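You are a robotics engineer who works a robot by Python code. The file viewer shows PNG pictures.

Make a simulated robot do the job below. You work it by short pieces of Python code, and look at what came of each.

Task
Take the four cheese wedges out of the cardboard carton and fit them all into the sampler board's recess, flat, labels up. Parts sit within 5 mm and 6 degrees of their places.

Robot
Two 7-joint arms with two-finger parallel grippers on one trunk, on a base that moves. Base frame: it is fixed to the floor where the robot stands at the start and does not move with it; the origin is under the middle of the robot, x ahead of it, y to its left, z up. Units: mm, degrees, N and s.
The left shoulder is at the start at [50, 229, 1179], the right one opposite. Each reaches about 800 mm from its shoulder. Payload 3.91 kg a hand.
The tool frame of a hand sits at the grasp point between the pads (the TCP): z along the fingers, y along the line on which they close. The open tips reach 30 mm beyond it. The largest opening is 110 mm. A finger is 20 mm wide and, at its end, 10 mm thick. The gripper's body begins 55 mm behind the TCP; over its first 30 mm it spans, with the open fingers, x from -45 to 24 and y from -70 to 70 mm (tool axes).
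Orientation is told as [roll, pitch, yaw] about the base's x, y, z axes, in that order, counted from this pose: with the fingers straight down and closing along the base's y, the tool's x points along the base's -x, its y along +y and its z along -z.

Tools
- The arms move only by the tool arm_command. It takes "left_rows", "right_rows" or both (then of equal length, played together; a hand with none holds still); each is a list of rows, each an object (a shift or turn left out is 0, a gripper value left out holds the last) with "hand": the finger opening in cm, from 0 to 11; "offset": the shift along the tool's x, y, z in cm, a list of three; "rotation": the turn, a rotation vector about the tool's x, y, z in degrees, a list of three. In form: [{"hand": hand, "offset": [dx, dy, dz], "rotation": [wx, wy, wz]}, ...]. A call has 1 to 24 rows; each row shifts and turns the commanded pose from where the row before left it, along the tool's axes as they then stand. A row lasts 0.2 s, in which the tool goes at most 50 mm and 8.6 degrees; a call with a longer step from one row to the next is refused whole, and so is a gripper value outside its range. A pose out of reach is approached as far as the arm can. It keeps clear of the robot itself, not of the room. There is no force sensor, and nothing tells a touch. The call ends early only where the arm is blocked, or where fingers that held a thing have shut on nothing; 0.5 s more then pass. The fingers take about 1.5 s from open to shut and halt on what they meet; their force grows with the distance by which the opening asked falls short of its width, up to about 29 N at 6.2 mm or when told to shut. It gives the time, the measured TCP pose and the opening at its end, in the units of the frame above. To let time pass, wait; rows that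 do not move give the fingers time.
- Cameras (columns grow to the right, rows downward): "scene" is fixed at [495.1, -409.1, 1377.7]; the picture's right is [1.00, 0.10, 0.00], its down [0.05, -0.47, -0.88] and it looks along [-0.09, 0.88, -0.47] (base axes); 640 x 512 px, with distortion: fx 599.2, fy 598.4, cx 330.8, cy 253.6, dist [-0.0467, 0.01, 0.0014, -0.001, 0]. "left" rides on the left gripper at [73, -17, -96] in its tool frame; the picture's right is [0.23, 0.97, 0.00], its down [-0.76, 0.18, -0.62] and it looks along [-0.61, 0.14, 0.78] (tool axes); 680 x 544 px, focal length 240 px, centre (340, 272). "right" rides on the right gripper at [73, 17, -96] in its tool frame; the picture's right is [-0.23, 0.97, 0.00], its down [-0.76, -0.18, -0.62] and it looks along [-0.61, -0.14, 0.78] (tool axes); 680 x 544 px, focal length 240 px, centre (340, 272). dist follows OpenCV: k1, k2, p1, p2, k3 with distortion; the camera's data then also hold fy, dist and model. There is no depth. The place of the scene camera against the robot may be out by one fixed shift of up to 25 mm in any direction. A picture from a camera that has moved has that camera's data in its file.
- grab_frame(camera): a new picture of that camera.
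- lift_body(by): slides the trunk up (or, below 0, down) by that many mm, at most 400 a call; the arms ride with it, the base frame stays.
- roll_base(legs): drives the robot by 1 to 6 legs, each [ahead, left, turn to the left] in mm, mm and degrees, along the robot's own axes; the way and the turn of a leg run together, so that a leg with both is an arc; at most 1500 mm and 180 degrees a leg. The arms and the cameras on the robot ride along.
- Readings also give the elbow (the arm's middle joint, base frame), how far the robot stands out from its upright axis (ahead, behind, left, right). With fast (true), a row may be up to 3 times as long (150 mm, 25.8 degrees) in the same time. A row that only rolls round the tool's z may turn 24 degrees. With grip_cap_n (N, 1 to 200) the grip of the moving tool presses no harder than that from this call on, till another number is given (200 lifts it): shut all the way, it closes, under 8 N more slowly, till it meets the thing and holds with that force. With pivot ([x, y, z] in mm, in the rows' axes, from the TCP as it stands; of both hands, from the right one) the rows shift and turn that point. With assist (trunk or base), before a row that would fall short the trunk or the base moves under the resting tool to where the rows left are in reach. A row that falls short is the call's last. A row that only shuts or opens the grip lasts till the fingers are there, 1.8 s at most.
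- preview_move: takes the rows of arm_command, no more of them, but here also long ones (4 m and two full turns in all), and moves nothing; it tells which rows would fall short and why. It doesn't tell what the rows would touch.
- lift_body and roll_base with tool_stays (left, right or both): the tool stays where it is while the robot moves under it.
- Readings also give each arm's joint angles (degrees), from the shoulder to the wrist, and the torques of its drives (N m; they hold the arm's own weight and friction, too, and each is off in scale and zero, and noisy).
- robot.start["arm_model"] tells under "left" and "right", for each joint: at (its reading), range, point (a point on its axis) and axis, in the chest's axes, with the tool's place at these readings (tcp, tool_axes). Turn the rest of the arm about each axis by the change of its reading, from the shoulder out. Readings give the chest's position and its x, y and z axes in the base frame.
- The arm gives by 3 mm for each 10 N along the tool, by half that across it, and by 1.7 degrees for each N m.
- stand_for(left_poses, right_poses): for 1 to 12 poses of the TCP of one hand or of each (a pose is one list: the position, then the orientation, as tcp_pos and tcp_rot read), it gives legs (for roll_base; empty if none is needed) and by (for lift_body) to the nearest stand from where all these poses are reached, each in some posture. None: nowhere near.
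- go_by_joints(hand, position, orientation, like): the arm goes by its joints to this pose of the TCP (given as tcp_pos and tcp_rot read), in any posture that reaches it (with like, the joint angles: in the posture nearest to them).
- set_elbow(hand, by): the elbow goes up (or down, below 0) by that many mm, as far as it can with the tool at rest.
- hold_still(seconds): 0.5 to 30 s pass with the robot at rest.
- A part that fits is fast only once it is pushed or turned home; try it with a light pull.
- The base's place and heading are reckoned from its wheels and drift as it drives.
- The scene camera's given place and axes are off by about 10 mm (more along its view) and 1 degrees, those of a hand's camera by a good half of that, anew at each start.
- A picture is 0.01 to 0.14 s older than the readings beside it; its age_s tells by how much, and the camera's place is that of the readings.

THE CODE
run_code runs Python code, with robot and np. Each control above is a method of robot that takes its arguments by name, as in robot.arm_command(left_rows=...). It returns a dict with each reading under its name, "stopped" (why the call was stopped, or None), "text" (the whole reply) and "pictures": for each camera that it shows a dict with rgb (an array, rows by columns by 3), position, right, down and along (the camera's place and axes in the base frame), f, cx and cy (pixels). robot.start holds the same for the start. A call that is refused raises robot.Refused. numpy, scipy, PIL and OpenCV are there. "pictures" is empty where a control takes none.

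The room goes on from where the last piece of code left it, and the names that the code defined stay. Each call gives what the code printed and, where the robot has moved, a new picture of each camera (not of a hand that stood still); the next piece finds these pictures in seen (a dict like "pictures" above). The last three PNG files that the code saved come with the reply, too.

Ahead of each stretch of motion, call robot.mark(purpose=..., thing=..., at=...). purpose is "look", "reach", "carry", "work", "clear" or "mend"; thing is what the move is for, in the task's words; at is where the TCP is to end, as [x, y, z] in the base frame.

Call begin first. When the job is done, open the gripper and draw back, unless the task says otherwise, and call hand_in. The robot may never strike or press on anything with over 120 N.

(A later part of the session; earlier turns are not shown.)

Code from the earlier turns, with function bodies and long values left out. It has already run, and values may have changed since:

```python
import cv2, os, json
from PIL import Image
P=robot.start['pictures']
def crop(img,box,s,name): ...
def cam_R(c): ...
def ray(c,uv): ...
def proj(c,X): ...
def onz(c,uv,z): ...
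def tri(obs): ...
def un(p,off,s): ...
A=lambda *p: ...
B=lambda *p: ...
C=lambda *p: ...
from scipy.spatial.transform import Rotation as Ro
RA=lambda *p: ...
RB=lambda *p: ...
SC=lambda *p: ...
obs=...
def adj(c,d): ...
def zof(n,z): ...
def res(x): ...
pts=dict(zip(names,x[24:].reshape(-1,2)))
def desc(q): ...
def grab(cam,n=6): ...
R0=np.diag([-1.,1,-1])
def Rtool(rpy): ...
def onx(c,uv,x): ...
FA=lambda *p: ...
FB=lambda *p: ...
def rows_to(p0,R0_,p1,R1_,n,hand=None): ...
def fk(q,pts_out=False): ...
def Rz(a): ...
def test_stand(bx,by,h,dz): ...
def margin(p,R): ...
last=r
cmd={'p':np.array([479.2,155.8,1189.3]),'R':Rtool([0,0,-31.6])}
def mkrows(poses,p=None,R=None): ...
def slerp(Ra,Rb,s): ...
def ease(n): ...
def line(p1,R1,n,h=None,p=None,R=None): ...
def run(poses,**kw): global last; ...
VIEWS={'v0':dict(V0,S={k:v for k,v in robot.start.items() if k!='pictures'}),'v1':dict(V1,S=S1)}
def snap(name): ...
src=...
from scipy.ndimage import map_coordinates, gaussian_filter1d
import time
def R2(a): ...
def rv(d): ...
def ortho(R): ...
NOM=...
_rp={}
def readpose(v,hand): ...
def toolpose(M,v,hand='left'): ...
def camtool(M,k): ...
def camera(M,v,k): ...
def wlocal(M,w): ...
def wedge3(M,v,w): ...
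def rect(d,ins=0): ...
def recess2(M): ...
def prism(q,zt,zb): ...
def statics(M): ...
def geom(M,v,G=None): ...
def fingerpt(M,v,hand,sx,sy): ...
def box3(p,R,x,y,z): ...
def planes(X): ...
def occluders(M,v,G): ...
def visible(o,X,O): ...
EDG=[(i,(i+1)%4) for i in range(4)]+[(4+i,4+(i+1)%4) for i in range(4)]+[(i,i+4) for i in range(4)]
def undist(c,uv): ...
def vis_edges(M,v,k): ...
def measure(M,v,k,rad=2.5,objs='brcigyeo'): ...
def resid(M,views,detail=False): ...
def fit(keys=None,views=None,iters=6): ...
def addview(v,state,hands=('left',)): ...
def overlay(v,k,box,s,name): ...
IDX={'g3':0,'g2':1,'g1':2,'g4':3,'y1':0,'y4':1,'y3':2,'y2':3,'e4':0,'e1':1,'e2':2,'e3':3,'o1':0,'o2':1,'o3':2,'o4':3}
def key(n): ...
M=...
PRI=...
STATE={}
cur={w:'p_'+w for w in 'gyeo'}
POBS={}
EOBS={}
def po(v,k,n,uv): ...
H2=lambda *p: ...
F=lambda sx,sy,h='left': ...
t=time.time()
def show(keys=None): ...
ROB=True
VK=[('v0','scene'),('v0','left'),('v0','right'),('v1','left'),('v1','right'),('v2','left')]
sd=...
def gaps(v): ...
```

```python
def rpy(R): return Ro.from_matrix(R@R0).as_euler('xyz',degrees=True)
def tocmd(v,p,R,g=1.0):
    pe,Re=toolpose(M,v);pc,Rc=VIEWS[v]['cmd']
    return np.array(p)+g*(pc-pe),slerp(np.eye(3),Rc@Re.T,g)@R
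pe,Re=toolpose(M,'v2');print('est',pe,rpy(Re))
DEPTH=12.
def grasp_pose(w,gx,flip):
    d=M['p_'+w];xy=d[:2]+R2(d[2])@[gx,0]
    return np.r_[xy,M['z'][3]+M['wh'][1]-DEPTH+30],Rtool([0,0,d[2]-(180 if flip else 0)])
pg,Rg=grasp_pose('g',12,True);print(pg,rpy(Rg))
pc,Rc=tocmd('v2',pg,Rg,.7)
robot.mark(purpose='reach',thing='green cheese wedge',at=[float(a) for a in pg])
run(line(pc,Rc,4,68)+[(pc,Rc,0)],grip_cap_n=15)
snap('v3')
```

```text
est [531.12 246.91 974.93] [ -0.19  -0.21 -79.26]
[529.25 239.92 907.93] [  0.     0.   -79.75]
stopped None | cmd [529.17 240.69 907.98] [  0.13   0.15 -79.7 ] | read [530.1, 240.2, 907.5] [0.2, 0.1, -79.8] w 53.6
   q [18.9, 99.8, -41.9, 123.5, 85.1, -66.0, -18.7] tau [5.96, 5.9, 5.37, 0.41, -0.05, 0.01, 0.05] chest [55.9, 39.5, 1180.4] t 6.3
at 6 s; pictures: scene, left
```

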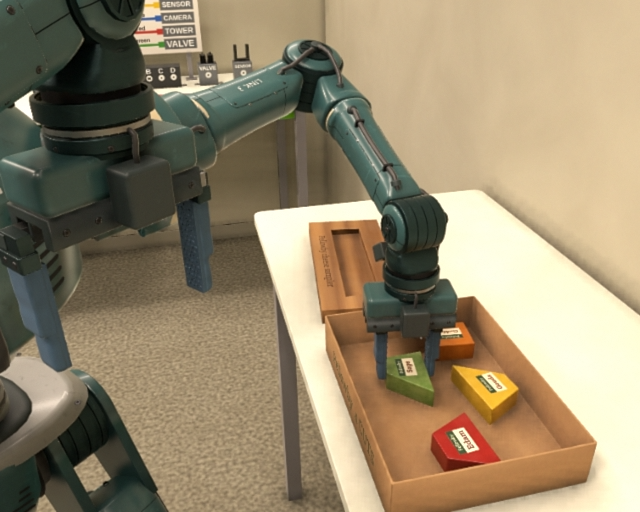

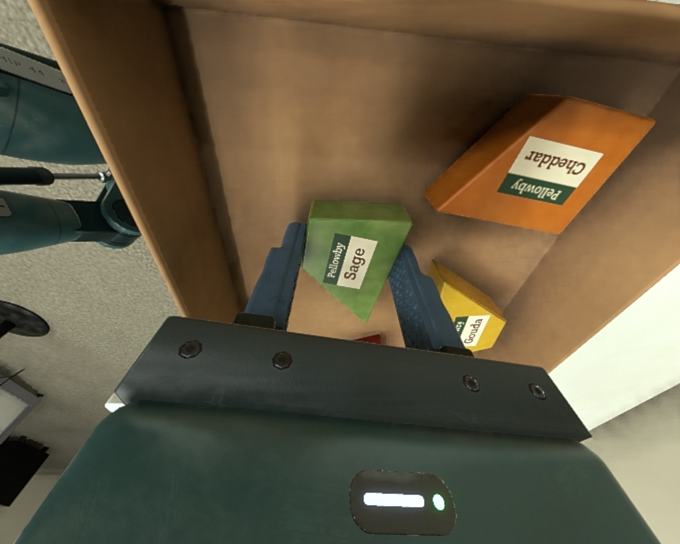

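```python
def hold(w,gx,flip):
    M['h_'+w]=np.array([gx if flip else -gx,0,180. if flip else 0,DEPTH-30,0,0]);PRI['h_'+w]=(M['h_'+w].copy(),[2,.3,.4,1.5,.3,.6]);cur[w]='h_'+w
def update(v,scene_objs='gyeo',rads=(3.5,2,1.75),full=True):
    global sd
    for i,rad in enumerate(rads):
        EOBS[v,'left']=measure(M,v,'left',rad);EOBS[v,'scene']=measure(M,v,'scene',min(rad,2.25),scene_objs)
        if i==len(rads)-1 and full: sd=fit(iters=5)
        else: fit(keys=['n_'+v+'left']+[s for s in STATE[v].values() if s[0]!='p' and not any(s in STATE[u].values() for u in STATE if u!=v)],views=[v],iters=8)
    pe,Re=toolpose(M,v);print(v,'est',pe,rpy(Re),'est-cmd',pe-VIEWS[v]['cmd'][0],'edges',len(EOBS[v,'left']),len(EOBS[v,'scene']))
    for d in resid(M,[v],True):
        if abs(d[3]).max()>2.5*d[4]: print('  ',d[1:4])
hold('g',12,True);addview('v3',cur);update('v3','g')
MAIN=['c_left','c_scene','wh','z','board','rec','carton','s_g','s_y','s_e','s_o']
show(MAIN+['h_g','p_o','p_y']);gaps('v3')
overlay('v3','left',(230,50,680,370),3,'a.png')
```

```text
chi2/N 0.62 58 it 4
chi2/N 0.65 58 it 2
chi2/N 0.34 476 it 3
v3 est [530.55 240.03 907.55] [  0.13   0.12 -79.82] est-cmd [ 1.38 -0.66 -0.43] edges 24 5
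   ('left', ('y', 3, 0), array([-1.35, -0.03]))
c_left [ 4.52 -6.17 -0.27 -0.05 -0.08  0.05] +- [0.31 0.29 0.46 0.07 0.09 0.09]
c_scene [ 5.18  9.26 11.59  0.47 -0.24  0.54] +- [1.31 1.27 1.09 0.06 0.11 0.09]
wh [53.29 25.1 ] +- [0.14 0.14]
z [861.19 885.85 918.78 864.81 875.81] +- [0.68 0.66 0.54 0.57 0.76]
board [440.5  546.05 101.28 328.88 139.48] +- [0.8  0.79 0.15 0.89 0.46]
rec [-118.98 -129.37  123.82  -27.67   28.28] +- [0.59 0.55 0.53 0.26 0.23]
carton [573.59 197.94 108.53 309.   229.13   3.37] +- [0.37 0.39 0.13 0.67 0.54 0.2 ]
s_g [84.05 41.81  9.77] +- [0.33 0.44 0.3 ]
s_y [92.48 40.45 19.58] +- [0.36 0.38 0.53]
s_e [89.27 29.83 20.22] +- [0.67 0.96 0.56]
s_o [70.96 29.36 -0.08] +- [0.29 0.27 0.38]
h_g [ 11.85  -0.21 180.15 -18.09  -0.18   0.1 ] +- [0.27 0.15 0.2  0.44 0.26 0.29]
p_o [587.44 317.88  12.18] +- [0.41 0.4  0.19]
p_y [636.77 217.79 -63.28] +- [0.43 0.44 0.19]
g far [154.6   71.41  73.48 105.62] right [120.13 108.14 162.29 166.92]
y far [110.41 201.95 174.97 142.86] right [77.94 64.77 14.81 19.43]
e far [286.4  197.48 222.27 261.34] right [ 90.88  98.68 150.   146.58]
o far [64.37 72.21 19.26 14.65] right [98.15 27.63 21.65 63.08]
at 6 s; pictures: a.png
```

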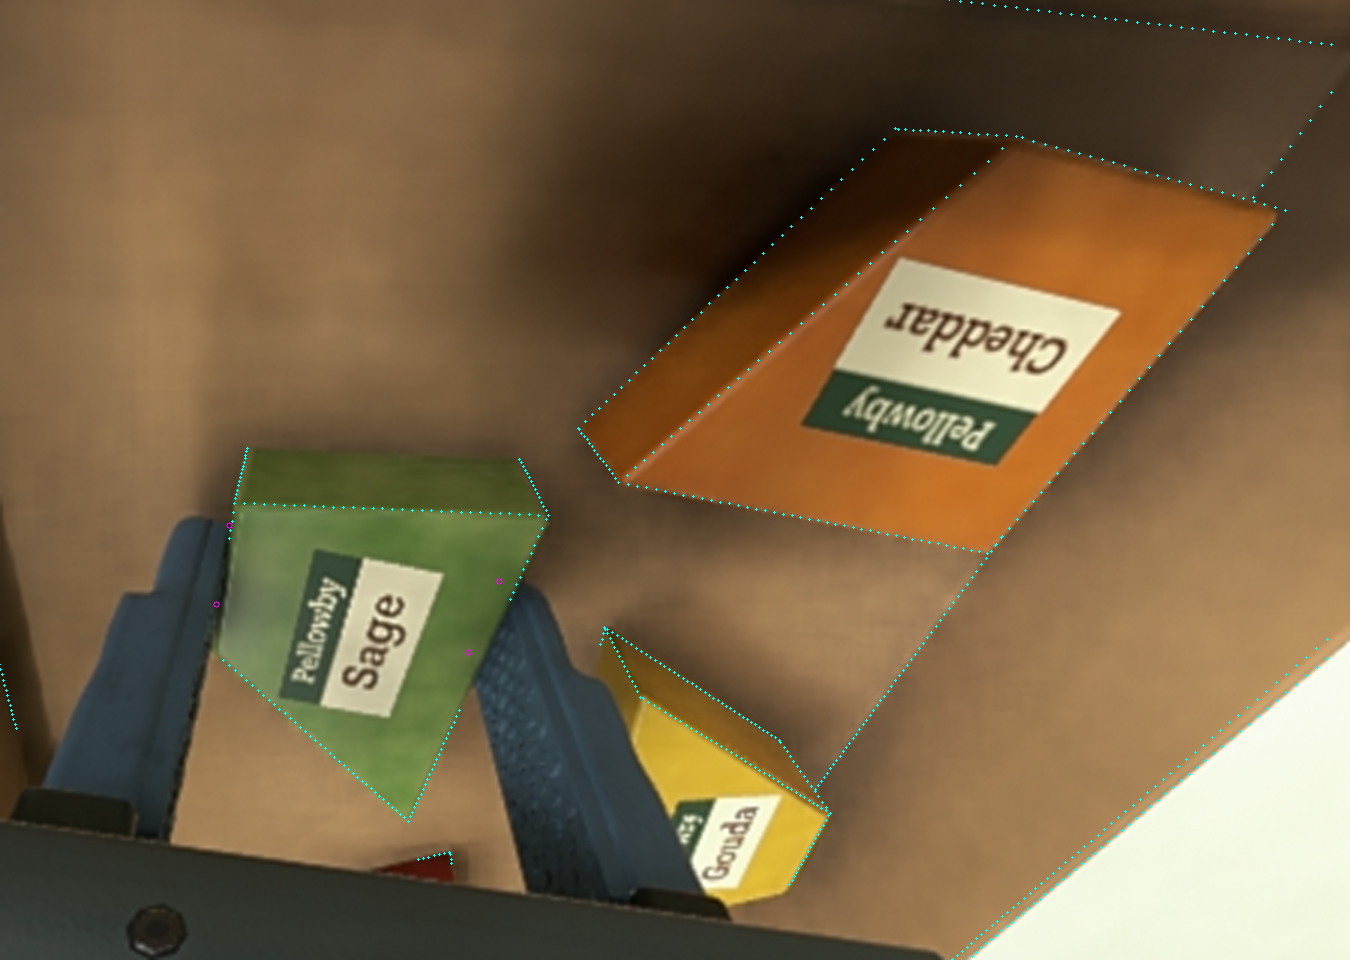

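```python
FLIP={'g':True,'y':False,'e':True,'o':False}
def ends(w):
    L,a,b=M['s_'+w];lo,hi=-L/2+a/2,L/2-b/2
    return (-hi,-lo) if FLIP[w] else (lo,hi)
def inboard(xy): d=M['board'];return (np.array(xy)[...,:2]-d[:2])@R2(d[2])
def place_pose(w,ustart,lift=0):
    d=M['board'];vc=(M['rec'][3]+M['rec'][4])/2;h=M['h_'+w]
    o=np.r_[d[:2]+R2(d[2])@[ustart-ends(w)[0],vc],M['z'][4]+M['wh'][1]+lift]
    Q=rv([0,0,d[2]+(180 if FLIP[w] else 0)-h[2]])
    return o-Q@[h[0],h[1],h[3]],Q@R0
def ss(t,a,b): t=np.clip((t-a)/(b-a),0,1);return t*t*(3-2*t)
def arc(p1,R1,ztop,n,up,xy,dn,rot0=1,hand=None):
    p0_=cmd['p'];e0=rpy(cmd['R']);e1=rpy(R1);out=[]
    w=np.r_[np.zeros(rot0),np.ones(n-rot0)];w[rot0]=.7;w[-1]=.5;fr=np.cumsum(w)/w.sum()
    for i in range(1,n+1):
        q=p0_+(p1-p0_)*ss(i,*xy);q[2]=p0_[2]+(ztop-p0_[2])*ss(i,0,up)+(p1[2]-ztop)*ss(i,dn,n)
        out.append((q,Rtool(e0+(e1-e0)*fr[i-1]),hand(i) if hand else None))
    return out
def clearance(poses,w=None,width=54,v=None):
    v=v or list(STATE)[-1];G=geom(M,v);O={k:G[k] for k in 'gyeo' if k!=w};O['board']=G['b']
    for i in range(4):
        j=(i+1)%4;O['wall%d'%i]=prism(np.array([G['c'][i,:2],G['c'][j,:2],G['i'][j,:2],G['i'][i,:2]]),G['c'][0,2],G['c'][4,2])
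    O={k:planes(X) for k,X in O.items()};out=[];prev=(cmd['p'],cmd['R']);dp=toolpose(M,v)[0]-VIEWS[v]['cmd'][0]
    for p,R,h in poses:
        width=h if h else width;Bx=[]
        for s in(1,-1): Bx+=[box3(np.zeros(3),np.eye(3),(-10,10),(s*width/2,s*(width/2+10)),(4,30)),box3(np.zeros(3),np.eye(3),(-10,10),(s*width/2,s*(width/2+15)),(-42,5))]
        if w: d=M['h_'+w];Bx.append((prism(wlocal(M,w),0,-25)@rv([0,0,d[2]]).T+[d[0],d[1],d[3]])@R0)
        X=np.concatenate([b[i]+np.linspace(0,1,40)[:,None]*(b[j]-b[i]) for b in Bx for i,j in EDG]);best=(1e9,'')
        for s in(.33,.66,1):
            Y=X@slerp(prev[1],R,s).T+prev[0]+(p-prev[0])*s+dp
            best=min([best]+[(round(float((Y@pl[:,:3].T-pl[:,3]).max(1).min()),1),k) for k,pl in O.items()])
        out.append(best);prev=(p,R)
    return out
u0=(M['rec'][0]+M['rec'][1])/2
pp,Rp=place_pose('g',u0+3,16);print(pp,rpy(Rp))
path=arc(pp,Rp,985,24,6,(3,22),17)
cl=clearance(path,'g');print(cl)
assert min(cl)[0]>4
robot.mark(purpose='carry',thing='green cheese wedge',at=[float(a) for a in place_pose('g',u0+.6)[0]])
run(path);snap('v4')
```

```text
[458.71 451.92 935.01] [  0.     0.   101.13]
[(8.0, 'o'), (6.7, 'o'), (8.6, 'o'), (19.3, 'o'), (36.2, 'y'), (43.2, 'wall1'), (31.9, 'wall1'), (22.8, 'wall1'), (22.7, 'wall1'), (22.7, 'wall1'), (22.6, 'wall1'), (22.6, 'wall1'), (22.6, 'wall1'), (22.6, 'wall1'), (22.7, 'wall1'), (27.1, 'wall1'), (36.1, 'wall1'), (51.2, 'wall1'), (45.7, 'board'), (35.9, 'board'), (25.3, 'board'), (15.5, 'board'), (8.4, 'board'), (5.6, 'board')]
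stopped None | cmd [458.71 451.92 935.01] [  0.     0.   101.13] | read [458.9, 452.2, 934.8] [0.0, 0.1, 101.2] w 53.4
   q [22.4, 133.8, -80.0, 118.0, 120.5, -34.7, 105.3] tau [-0.21, 6.21, 3.47, -1.34, -0.03, 0.11, 0.04] chest [56.0, 39.5, 1180.4] t 11.5
at 11 s; pictures: scene, left
```

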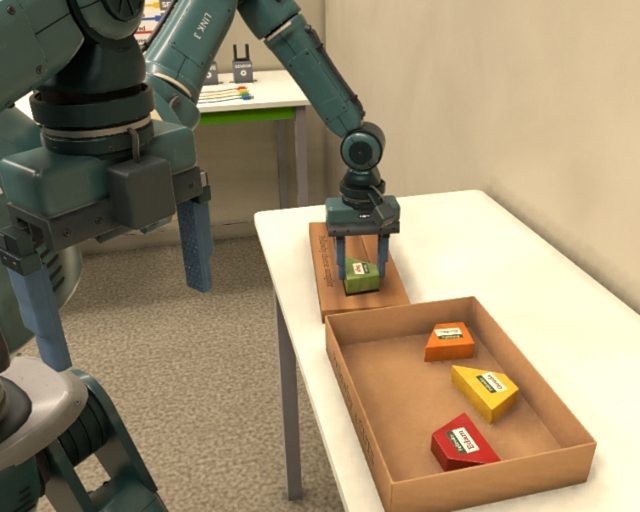

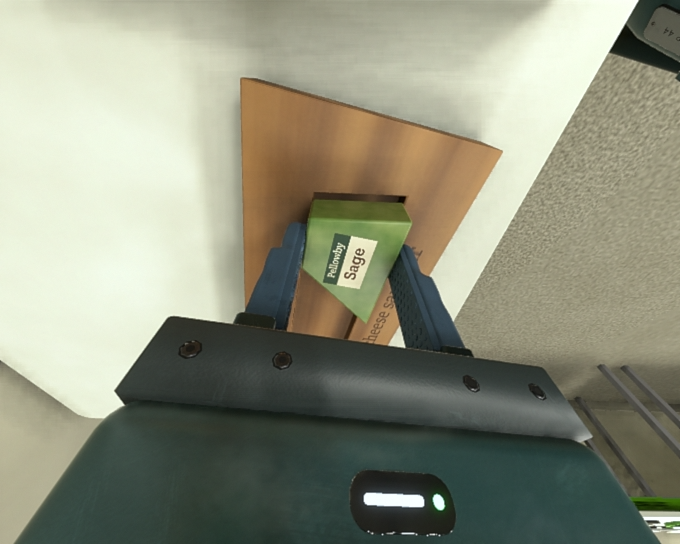

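```python
def rehold(w):
    old='h_%s%d'%(w,len(STATE));M[old]=M['h_'+w].copy();PRI[old]=PRI['h_'+w]
    for s in STATE.values():
        if s[w]=='h_'+w: s[w]=old
    PRI['h_'+w]=(M['h_'+w].copy(),[.7,.2,.25,.5,.25,1.0])
rehold('g');addview('v4',cur);update('v4','g')
show(MAIN+['h_g'])
def report(v,ws):
    G=geom(M,v)
    for w in ws: print(w,'bottom u,v',inboard(G[w][4:]).round(1).tolist(),'z-floor',G[w][4:,2]-M['z'][4])
report('v4','g')
overlay('v4','left',(225,60,515,355),4,'a.png');overlay('v4','scene',(300,215,420,330),9,'b.png');crop(VIEWS['v4']['left']['rgb'],(280,170,440,350),6,'c.png')
```

```text
chi2/N 0.78 32 it 8
chi2/N 0.68 34 it 2
chi2/N 0.36 512 it 4
v4 est [459.06 452.36 934.27] [  0.03   0.1  101.21] est-cmd [ 0.35  0.45 -0.74] edges 14 4
c_left [ 4.81 -6.34 -0.66 -0.07 -0.04  0.02] +- [0.26 0.25 0.37 0.06 0.09 0.07]
c_scene [ 5.57  9.37 11.47  0.5  -0.29  0.51] +- [1.06 1.18 1.03 0.05 0.08 0.08]
wh [53.31 25.12] +- [0.12 0.13]
z [861.75 886.51 919.13 865.18 876.07] +- [0.56 0.51 0.47 0.48 0.63]
board [439.77 546.21 101.27 328.85 139.86] +- [0.5  0.54 0.11 0.81 0.37]
rec [-118.84 -129.33  123.99  -27.89   28.09] +- [0.43 0.43 0.51 0.24 0.17]
carton [573.4  198.23 108.57 309.22 229.33   3.42] +- [0.35 0.34 0.1  0.62 0.5  0.2 ]
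s_g [83.86 41.91  9.41] +- [0.3  0.4  0.22]
s_y [92.51 40.46 19.61] +- [0.35 0.37 0.53]
s_e [89.29 29.83 20.24] +- [0.66 0.96 0.56]
s_o [70.99 29.37 -0.08] +- [0.28 0.26 0.37]
h_g [ 12.3   -0.22 180.22 -18.37  -0.19   0.09] +- [0.24 0.13 0.17 0.35 0.23 0.28]
g bottom u,v [[-41.8, 25.9], [-125.6, 25.7], [-116.1, -27.6], [-83.5, -27.5]] z-floor [14.46 14.75 14.87 14.76]
at 11 s; pictures: a.png, b.png, c.png
```

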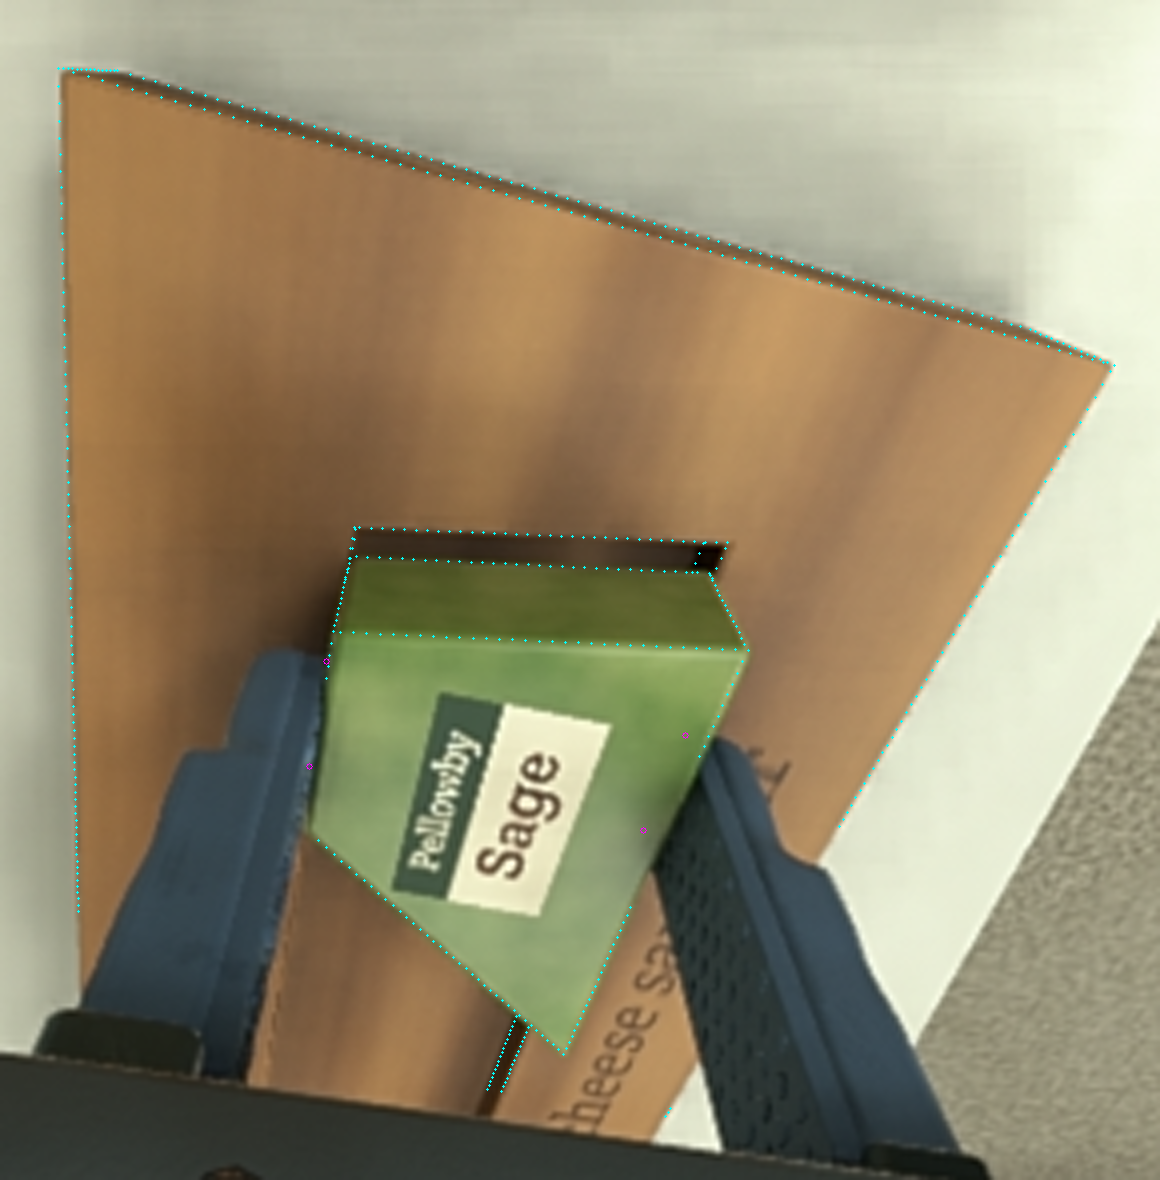

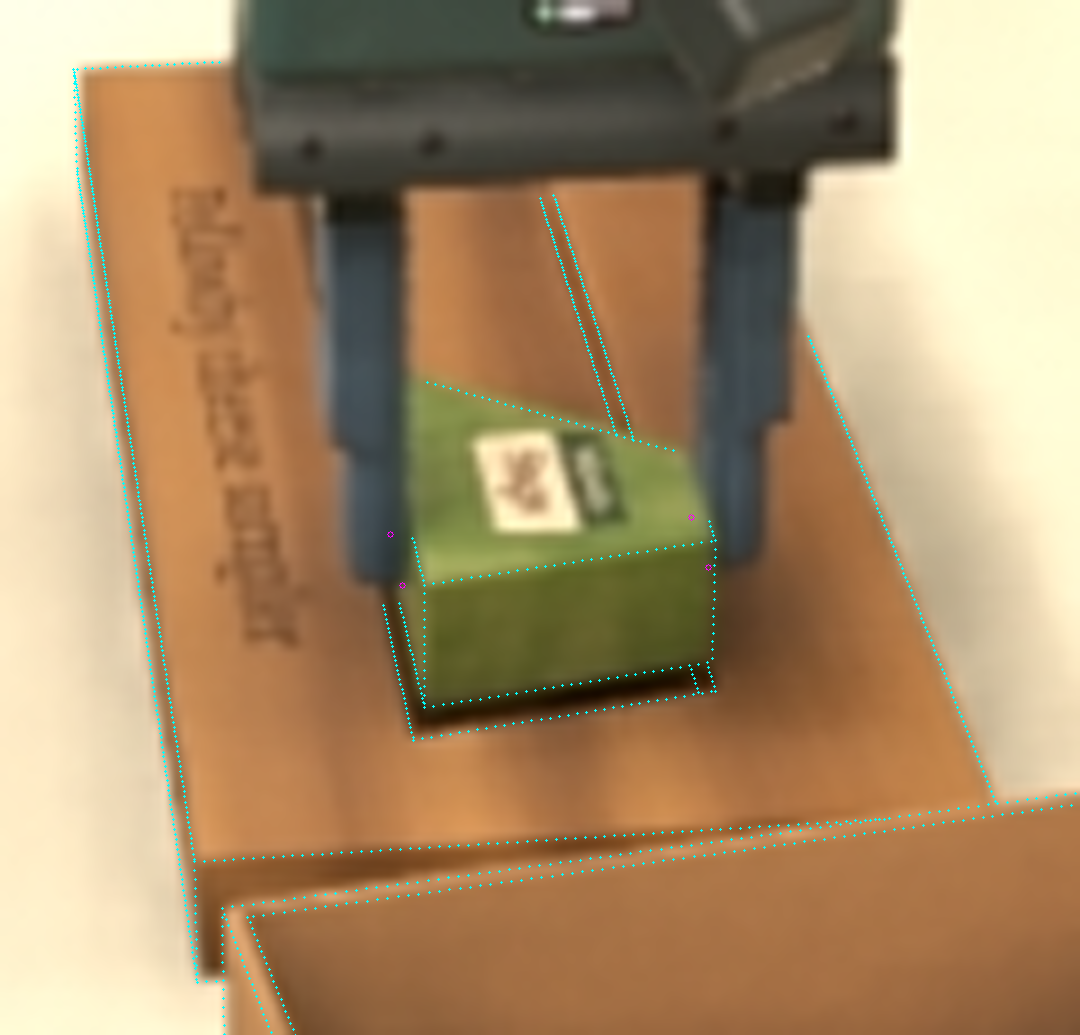

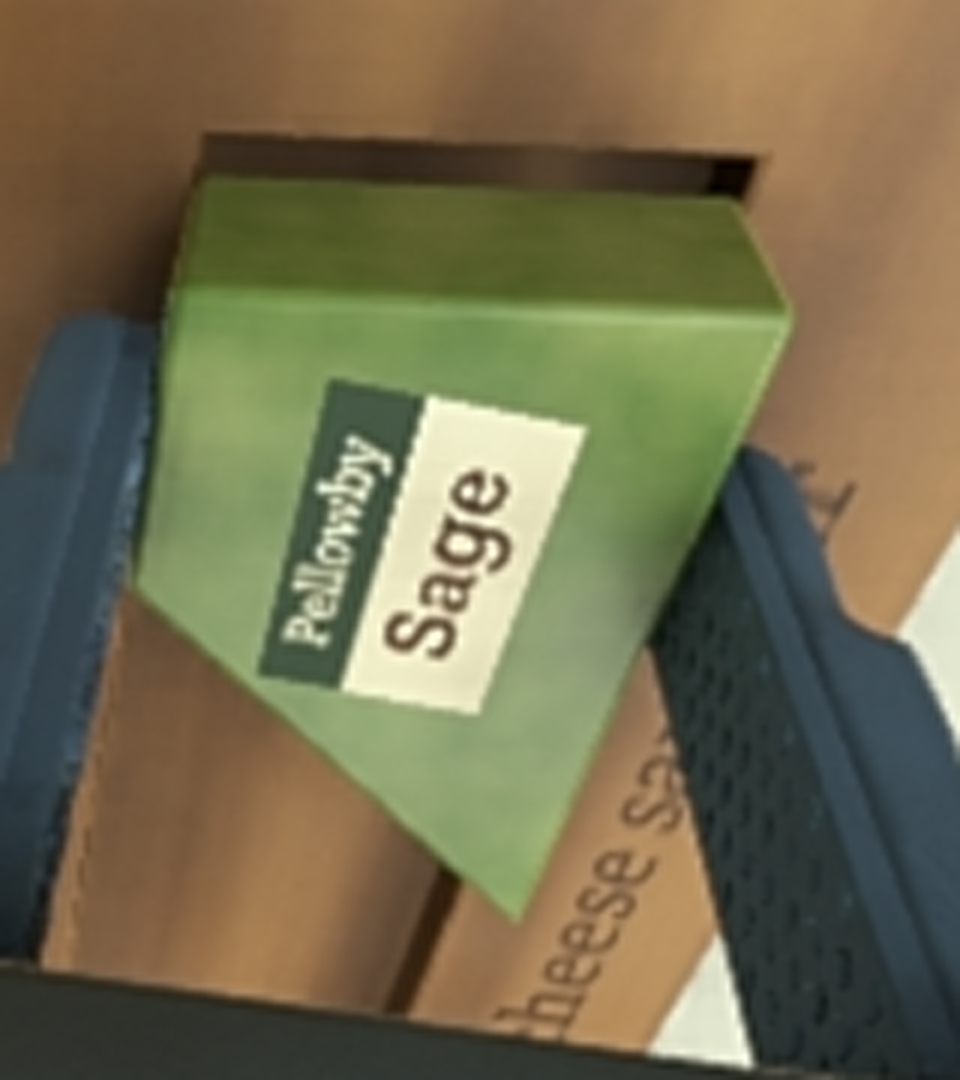

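```python
def lower(v,w,ustart,slide,press=.2):
    pf,Rf=tocmd(v,*place_pose(w,ustart));e=np.r_[R2(M['board'][2])@[1,0],0];h=cmd['p'][2]-pf[2];Z=np.array([0,0,1.])
    print('move',pf-cmd['p'])
    return [(pf+e*slide+Z*max(12.5,h-2.5),Rf,None),(pf+e*slide+Z*9.5,Rf,None),(pf+e*slide*.8+Z*5.5,Rf,None),(pf+e*slide*.2+Z*2,Rf,None),(pf-Z*press,Rf,None)]
u0=(M['rec'][0]+M['rec'][1])/2
robot.mark(purpose='carry',thing='green cheese wedge',at=[float(a) for a in place_pose('g',u0+.9)[0]])
run(lower('v4','g',u0+.9,2.2));snap('v5')
rehold('g');addview('v5',cur);update('v5','g');report('v5','g');show(['h_g','z','rec','board'])
overlay('v5','left',(225,50,525,355),4,'a.png');crop(VIEWS['v5']['scene']['rgb'],(300,215,420,330),8,'b.png')
```

```text
move [ -0.44  -2.6  -14.7 ]
stopped None | cmd [458.28 449.32 920.1 ] [ -0.03  -0.1  100.97] | read [458.8, 448.9, 919.3] [-0.1, -0.2, 101.0] w 53.4
   q [20.1, 131.8, -80.0, 118.3, 118.1, -31.8, 108.0] tau [-0.1, 6.49, 4.12, -1.2, -0.05, 0.02, 0.06] chest [56.0, 39.6, 1180.4] t 12.7
chi2/N 0.53 24 it 3
chi2/N 0.52 28 it 3
chi2/N 0.37 540 it 5
v5 est [458.42 449.3  919.66] [ -0.04  -0.28 101.05] est-cmd [ 0.14 -0.03 -0.44] edges 12 2
g bottom u,v [[-44.2, 27.3], [-127.9, 27.3], [-118.7, -26.0], [-86.2, -26.0]] z-floor [0.79 0.26 0.49 0.7 ]
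h_g [ 12.39  -0.13 180.17 -18.37  -0.15  -0.08] +- [0.24 0.13 0.18 0.33 0.24 0.35]
z [861.59 886.41 919.11 865.14 875.62] +- [0.5  0.45 0.44 0.43 0.56]
rec [-118.83 -129.34  124.16  -28.     28.04] +- [0.4  0.4  0.5  0.23 0.15]
board [440.16 546.3  101.21 328.85 139.95] +- [0.41 0.48 0.1  0.79 0.35]
at 13 s; pictures: scene, left, a.png, b.png
```

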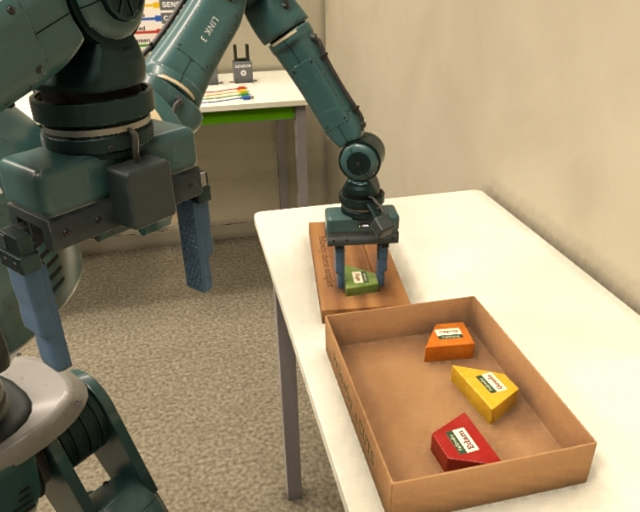

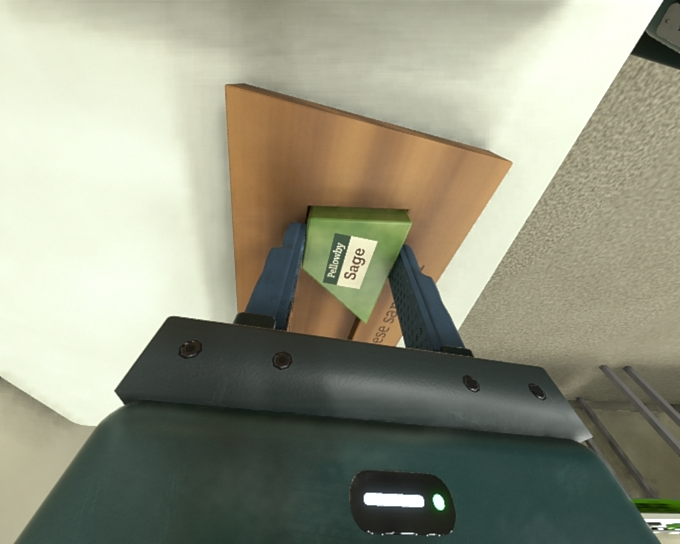

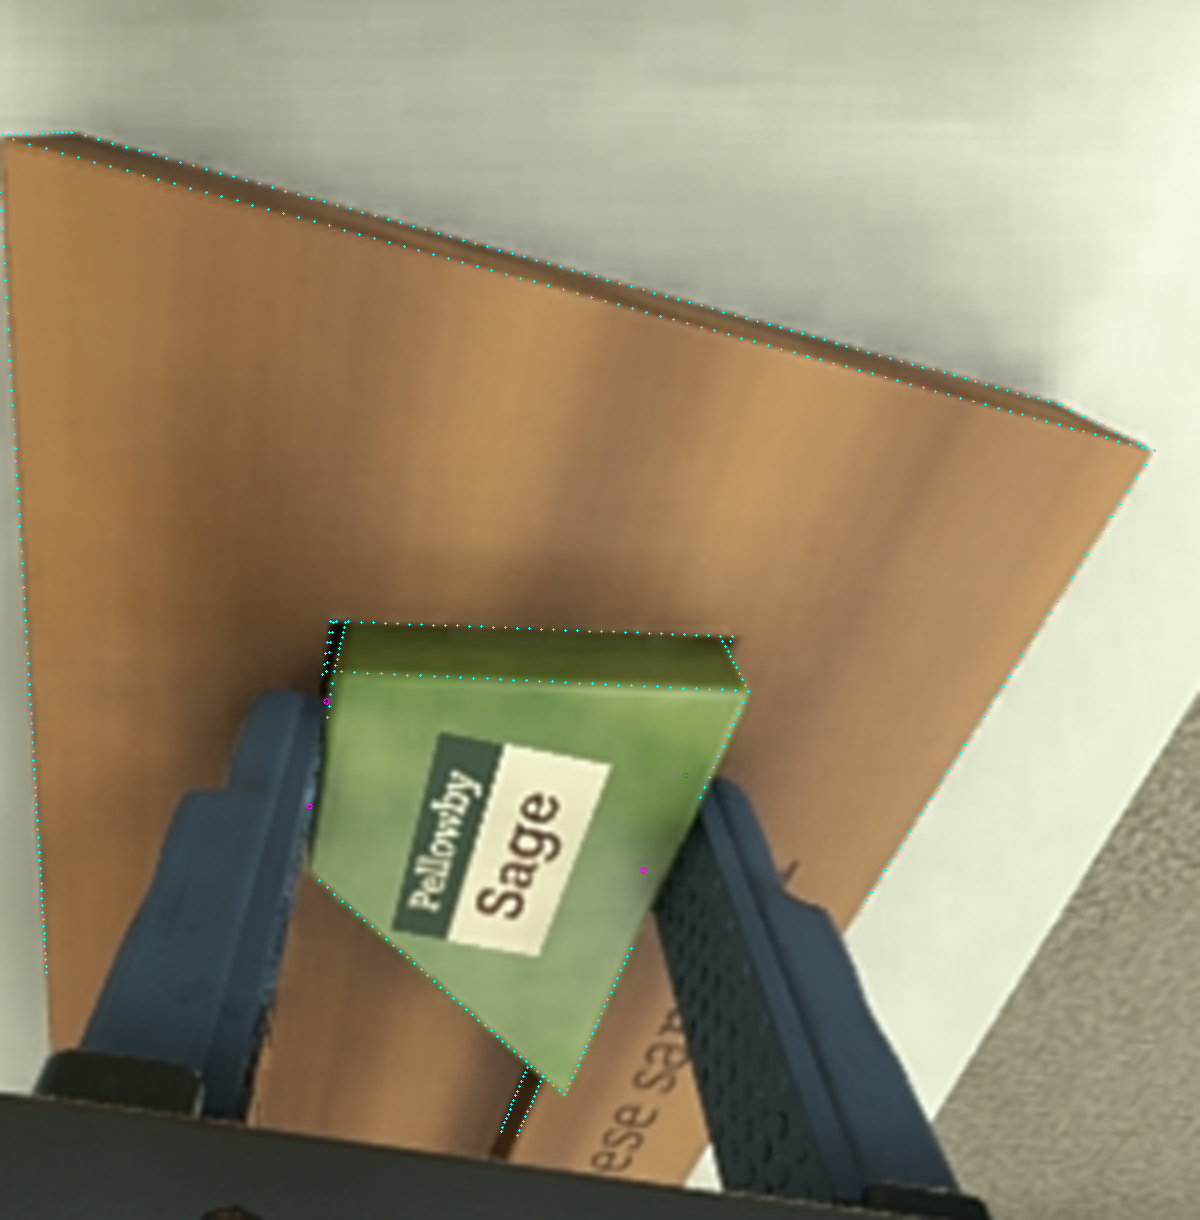

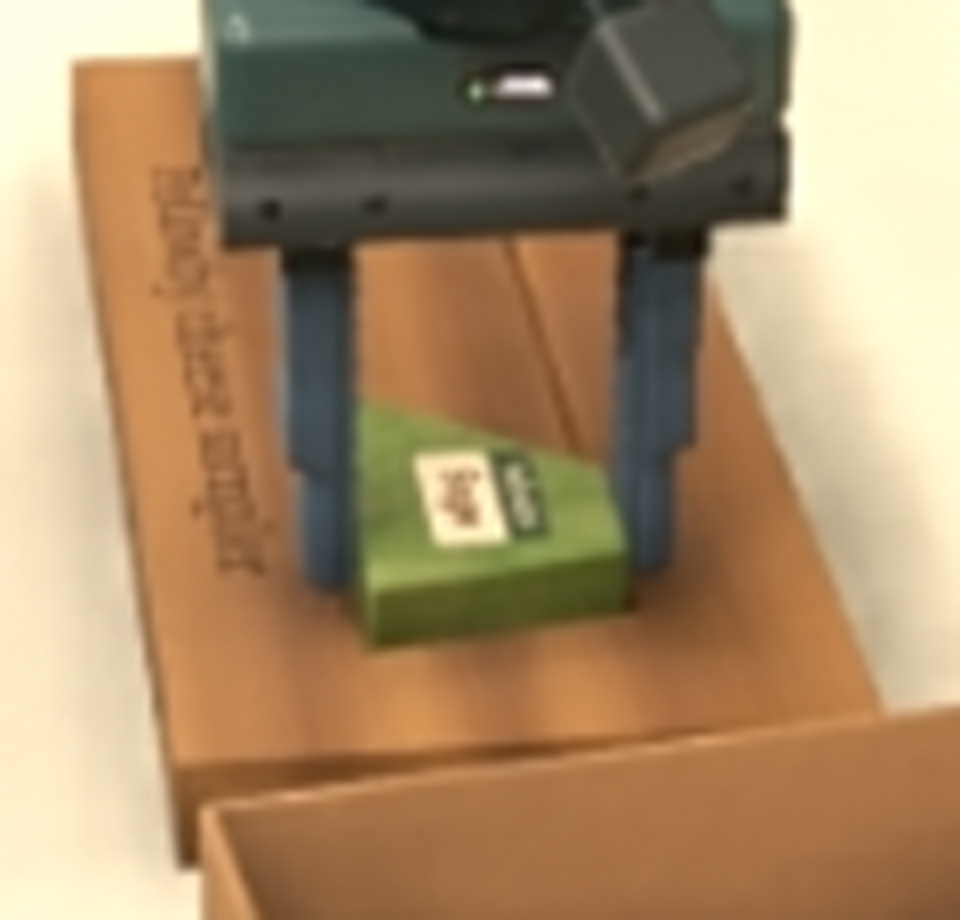

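```python
t_,Rc_=camtool(M,'left');cT=dict(position=t_,right=Rc_[0],down=Rc_[1],along=Rc_[2],f=239.9,cx=340.,cy=272.)
print([onx(cT,FA(*p),9.5)[1:].round(1).tolist() for p in [(833,127),(525,620),(760,112),(735,125),(667,228),(590,236),(510,340),(440,410),(330,545)]])
print([onx(cT,FB(*p),9.5)[1:].round(1).tolist() for p in [(195,112),(505,640),(255,125),(337,255),(402,285),(480,410),(640,635)]])
def placed(w,v):
    X=geom(M,v)[w];e=X[1,:2]-X[0,:2];th=np.degrees(np.arctan2(e[1],e[0]));M['q_'+w]=np.r_[X[0,:2]-R2(th)@wlocal(M,w)[0],th]
    PRI['q_'+w]=(M['q_'+w].copy(),[1,1,1]);cur[w]='q_'+w
def wl(w,x,y,dz=0):
    d=M['p_'+w];return np.r_[d[:2]+R2(d[2])@[x,y],M['z'][3]+M['wh'][1]-DEPTH+30+dz]
OPEN=62.
Ry=grasp_pose('y',2,False)[1];ph=wl('y',-18,26.7-1.5-OPEN/2,21)
path=[(cmd['p'].copy(),cmd['R'].copy(),OPEN)]+arc(ph,Ry,972,23,5,(2,19),17)
cl=clearance(path,None,OPEN);print(ph,cl)
assert min(cl[3:])[0]>4
robot.mark(purpose='clear',thing='green cheese wedge',at=[float(a) for a in cmd['p']])
run(path[:1])
robot.mark(purpose='reach',thing='yellow cheese wedge',at=[float(a) for a in wl('y',2,-3.5)])
run(path[1:]);snap('v6')
placed('g','v5');addview('v6',cur);update('v6','g');report('v6','g');gaps('v6');show(['p_y','s_y','carton','q_g'])
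overlay('v6','left',(225,50,625,365),3,'a.png');overlay('v6','scene',(420,310,560,440),8,'b.png')
```

```text
[[-55.9, 29.2], [-56.0, -43.7], [-63.8, 29.3], [-65.2, 25.3], [-64.3, 3.4], [-69.8, -0.2], [-69.3, -16.5], [-70.0, -25.8], [-69.7, -40.0]]
[[56.3, 29.8], [57.0, -43.8], [64.5, 29.6], [64.4, 4.3], [70.8, 1.0], [69.9, -17.2], [70.9, -41.4]]
[623.4  231.52 929.26] [(3.2, 'board'), (4.1, 'g'), (3.5, 'g'), (11.6, 'g'), (26.2, 'g'), (36.7, 'g'), (40.3, 'g'), (27.7, 'wall1'), (22.4, 'wall1'), (22.4, 'wall1'), (22.4, 'wall1'), (22.4, 'wall1'), (22.4, 'wall1'), (22.4, 'wall1'), (25.9, 'wall1'), (39.8, 'wall0'), (30.5, 'wall0'), (22.9, 'wall0'), (19.3, 'wall0'), (14.0, 'wall0'), (12.2, 'wall0'), (11.2, 'wall0'), (7.9, 'wall0'), (6.2, 'wall0')]
stopped None | cmd [458.28 449.32 920.1 ] [ -0.03  -0.1  100.97] | read [458.9, 448.8, 919.3] [-0.1, -0.2, 101.0] w 61.5
   q [20.1, 131.7, -79.9, 118.3, 118.1, -31.8, 108.0] tau [0.79, 6.35, 3.65, -1.42, -0.02, 0.02, -0.05] chest [55.9, 39.5, 1180.4] t 13.3
stopped None | cmd [623.4  231.52 929.26] [  0.     0.   -63.27] | read [623.9, 232.7, 928.6] [-0.1, 0.0, -63.6] w 61.5
   q [17.7, 77.0, -19.0, 102.8, 77.8, -92.0, -15.2] tau [9.25, 6.17, 5.77, 1.26, -0.06, -0.06, 0.02] chest [55.9, 39.5, 1180.9] t 18.3
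chi2/N 0.69 40 it 7
chi2/N 0.69 40 it 2
chi2/N 0.38 578 it 4
v6 est [624.23 231.8  928.8 ] [ -0.07   0.07 -63.61] est-cmd [ 0.83  0.28 -0.46] edges 17 2
   ('left', ('y', 3, 0), array([-1.39,  0.06]))
g bottom u,v [[-43.9, 26.6], [-127.7, 26.7], [-118.4, -26.7], [-85.9, -26.7]] z-floor [0. 0. 0. 0.]
g far [-181.    -97.96 -100.36 -132.6 ] right [159.1  169.82 115.74 111.58]
y far [110.44 202.05 175.06 142.87] right [78.06 64.97 14.96 19.56]
e far [286.5  197.6  222.4  261.49] right [ 91.13  98.75 150.14 146.8 ]
o far [64.56 72.15 19.15 14.68] right [98.09 27.77 21.88 63.31]
p_y [636.65 218.18 -63.3 ] +- [0.33 0.32 0.17]
s_y [92.54 40.38 19.64] +- [0.31 0.34 0.46]
carton [573.5  198.22 108.56 309.2  229.27   3.3 ] +- [0.29 0.29 0.09 0.55 0.44 0.18]
q_g [456.74 462.14 -78.8 ] +- [0.81 0.7  0.88]
at 18 s; pictures: scene, left, a.png, b.png
```

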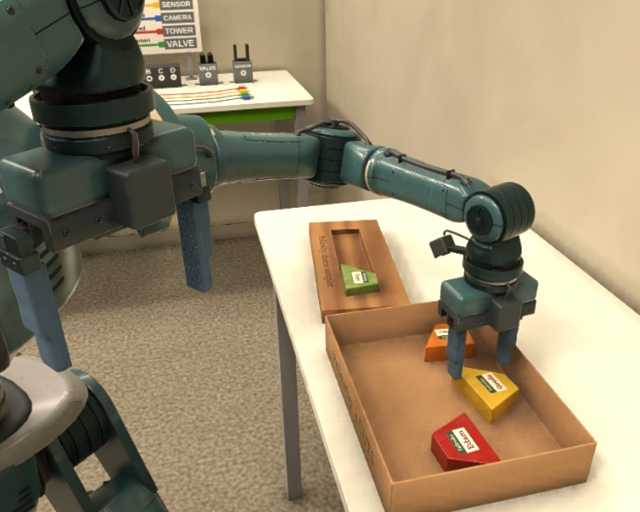

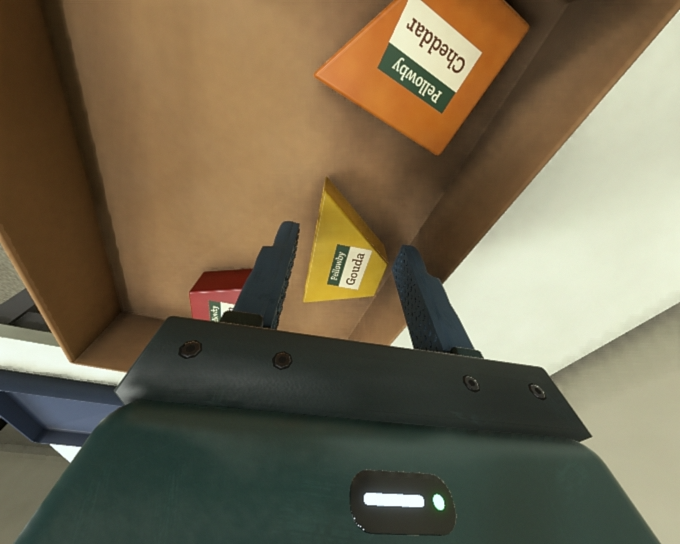

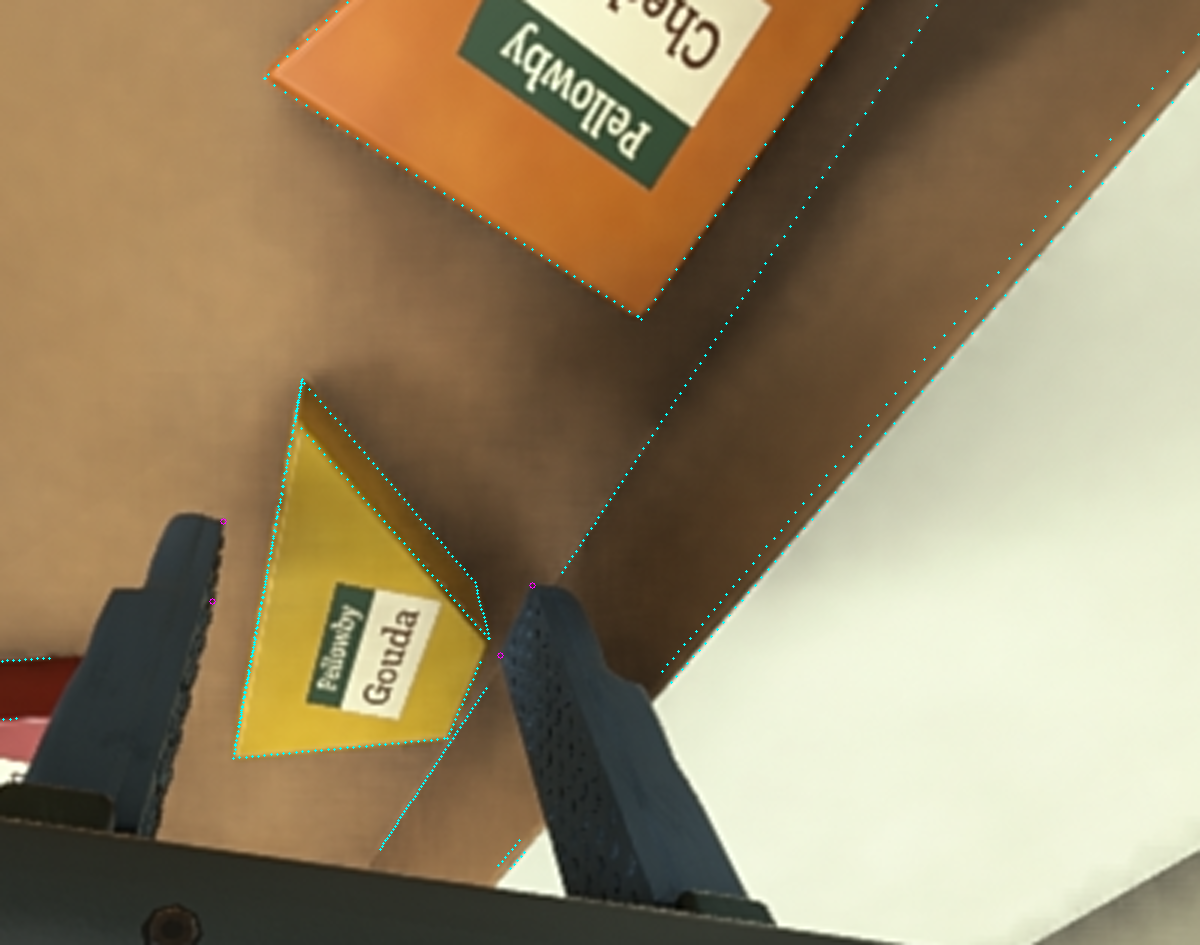

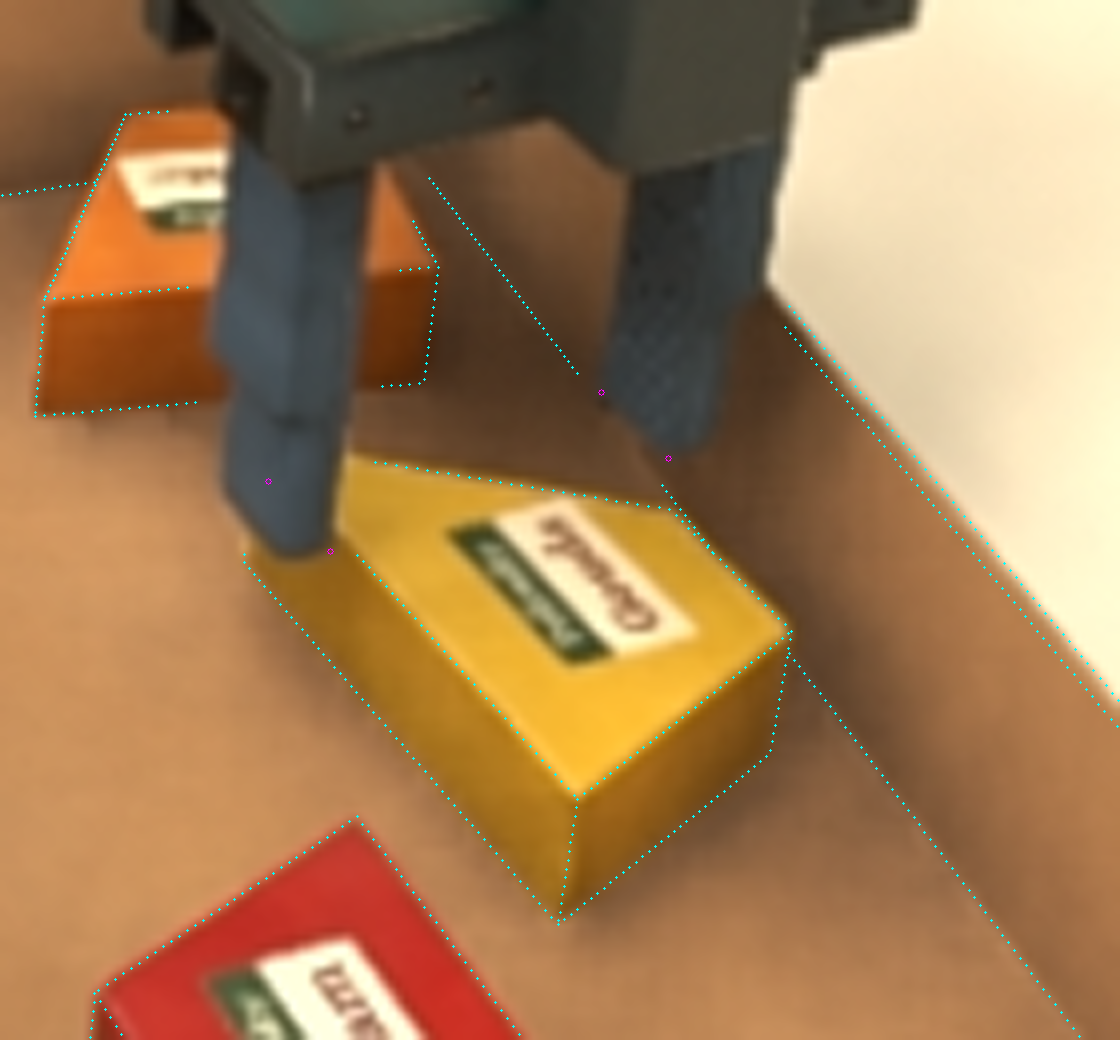

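```python
print('elbow',last['left_elbow'])
hw=last['left_gripper_width']/2
Ry=grasp_pose('y',3,False)[1]
path=[(*tocmd('v6',wl('y',x,26.7+g-hw,dz),Ry),None) for x,g,dz in [(-17.5,.8,14),(-15,1.4,7),(-9,1.1,2),(-2,.5,0),(3,0,0)]]
print(clearance(path,None,2*hw))
robot.mark(purpose='reach',thing='yellow cheese wedge',at=[float(a) for a in path[-1][0]])
run(path+[(path[-1][0],path[-1][1],0)]);snap('v7')
hold('y',3,False);addview('v7',cur);update('v7','gy');show(['h_y','s_y','carton','q_g']);gaps('v7');print('elbow',last['left_elbow'])
overlay('v7','left',(225,50,625,365),3,'a.png')
```

```text
elbow [411.4, 439.0, 1112.9]
[(2.0, 'y'), (1.3, 'y'), (1.2, 'y'), (0.5, 'y'), (0.0, 'y')]
stopped None | cmd [633.55 213.41 908.57] [  0.07  -0.07 -62.96] | read [634.8, 213.1, 909.1] [0.0, 0.1, -63.0] w 53.7
   q [22.3, 70.4, -22.4, 99.6, 72.3, -94.1, -14.8] tau [9.51, 5.9, 5.82, 1.64, -0.01, 0.02, 0.05] chest [55.9, 39.4, 1180.9] t 20.6
chi2/N 0.54 56 it 4
chi2/N 0.56 54 it 2
chi2/N 0.39 632 it 3
v7 est [634.13 213.53 908.76] [  0.06   0.18 -63.02] est-cmd [0.58 0.13 0.18] edges 18 9
   ('left', ('y', 3, 0), array([-1.23,  0.1 ]))
   ('left', ('o', 0, 1), array([-1.  , -0.27]))
h_y [ -1.46  -0.17  -0.48 -18.77   0.23  -0.11] +- [0.23 0.13 0.17 0.37 0.24 0.32]
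s_y [92.61 40.33 19.93] +- [0.27 0.29 0.36]
carton [573.53 198.18 108.55 309.09 229.24   3.16] +- [0.26 0.26 0.08 0.52 0.42 0.18]
q_g [457.08 462.11 -78.59] +- [0.71 0.66 0.81]
g far [-180.73  -97.67 -100.29 -132.54] right [159.12 169.52 115.48 111.44]
y far [112.44 204.16 177.06 145.01] right [82.28 69.48 19.45 23.92]
e far [286.52 197.59 222.49 261.56] right [ 91.26  98.68 150.09 146.83]
o far [64.61 72.09 19.12 14.71] right [98.18 27.93 21.92 63.43]
elbow [421.5, 422.5, 1082.3]
at 21 s; pictures: scene, left, a.png
```

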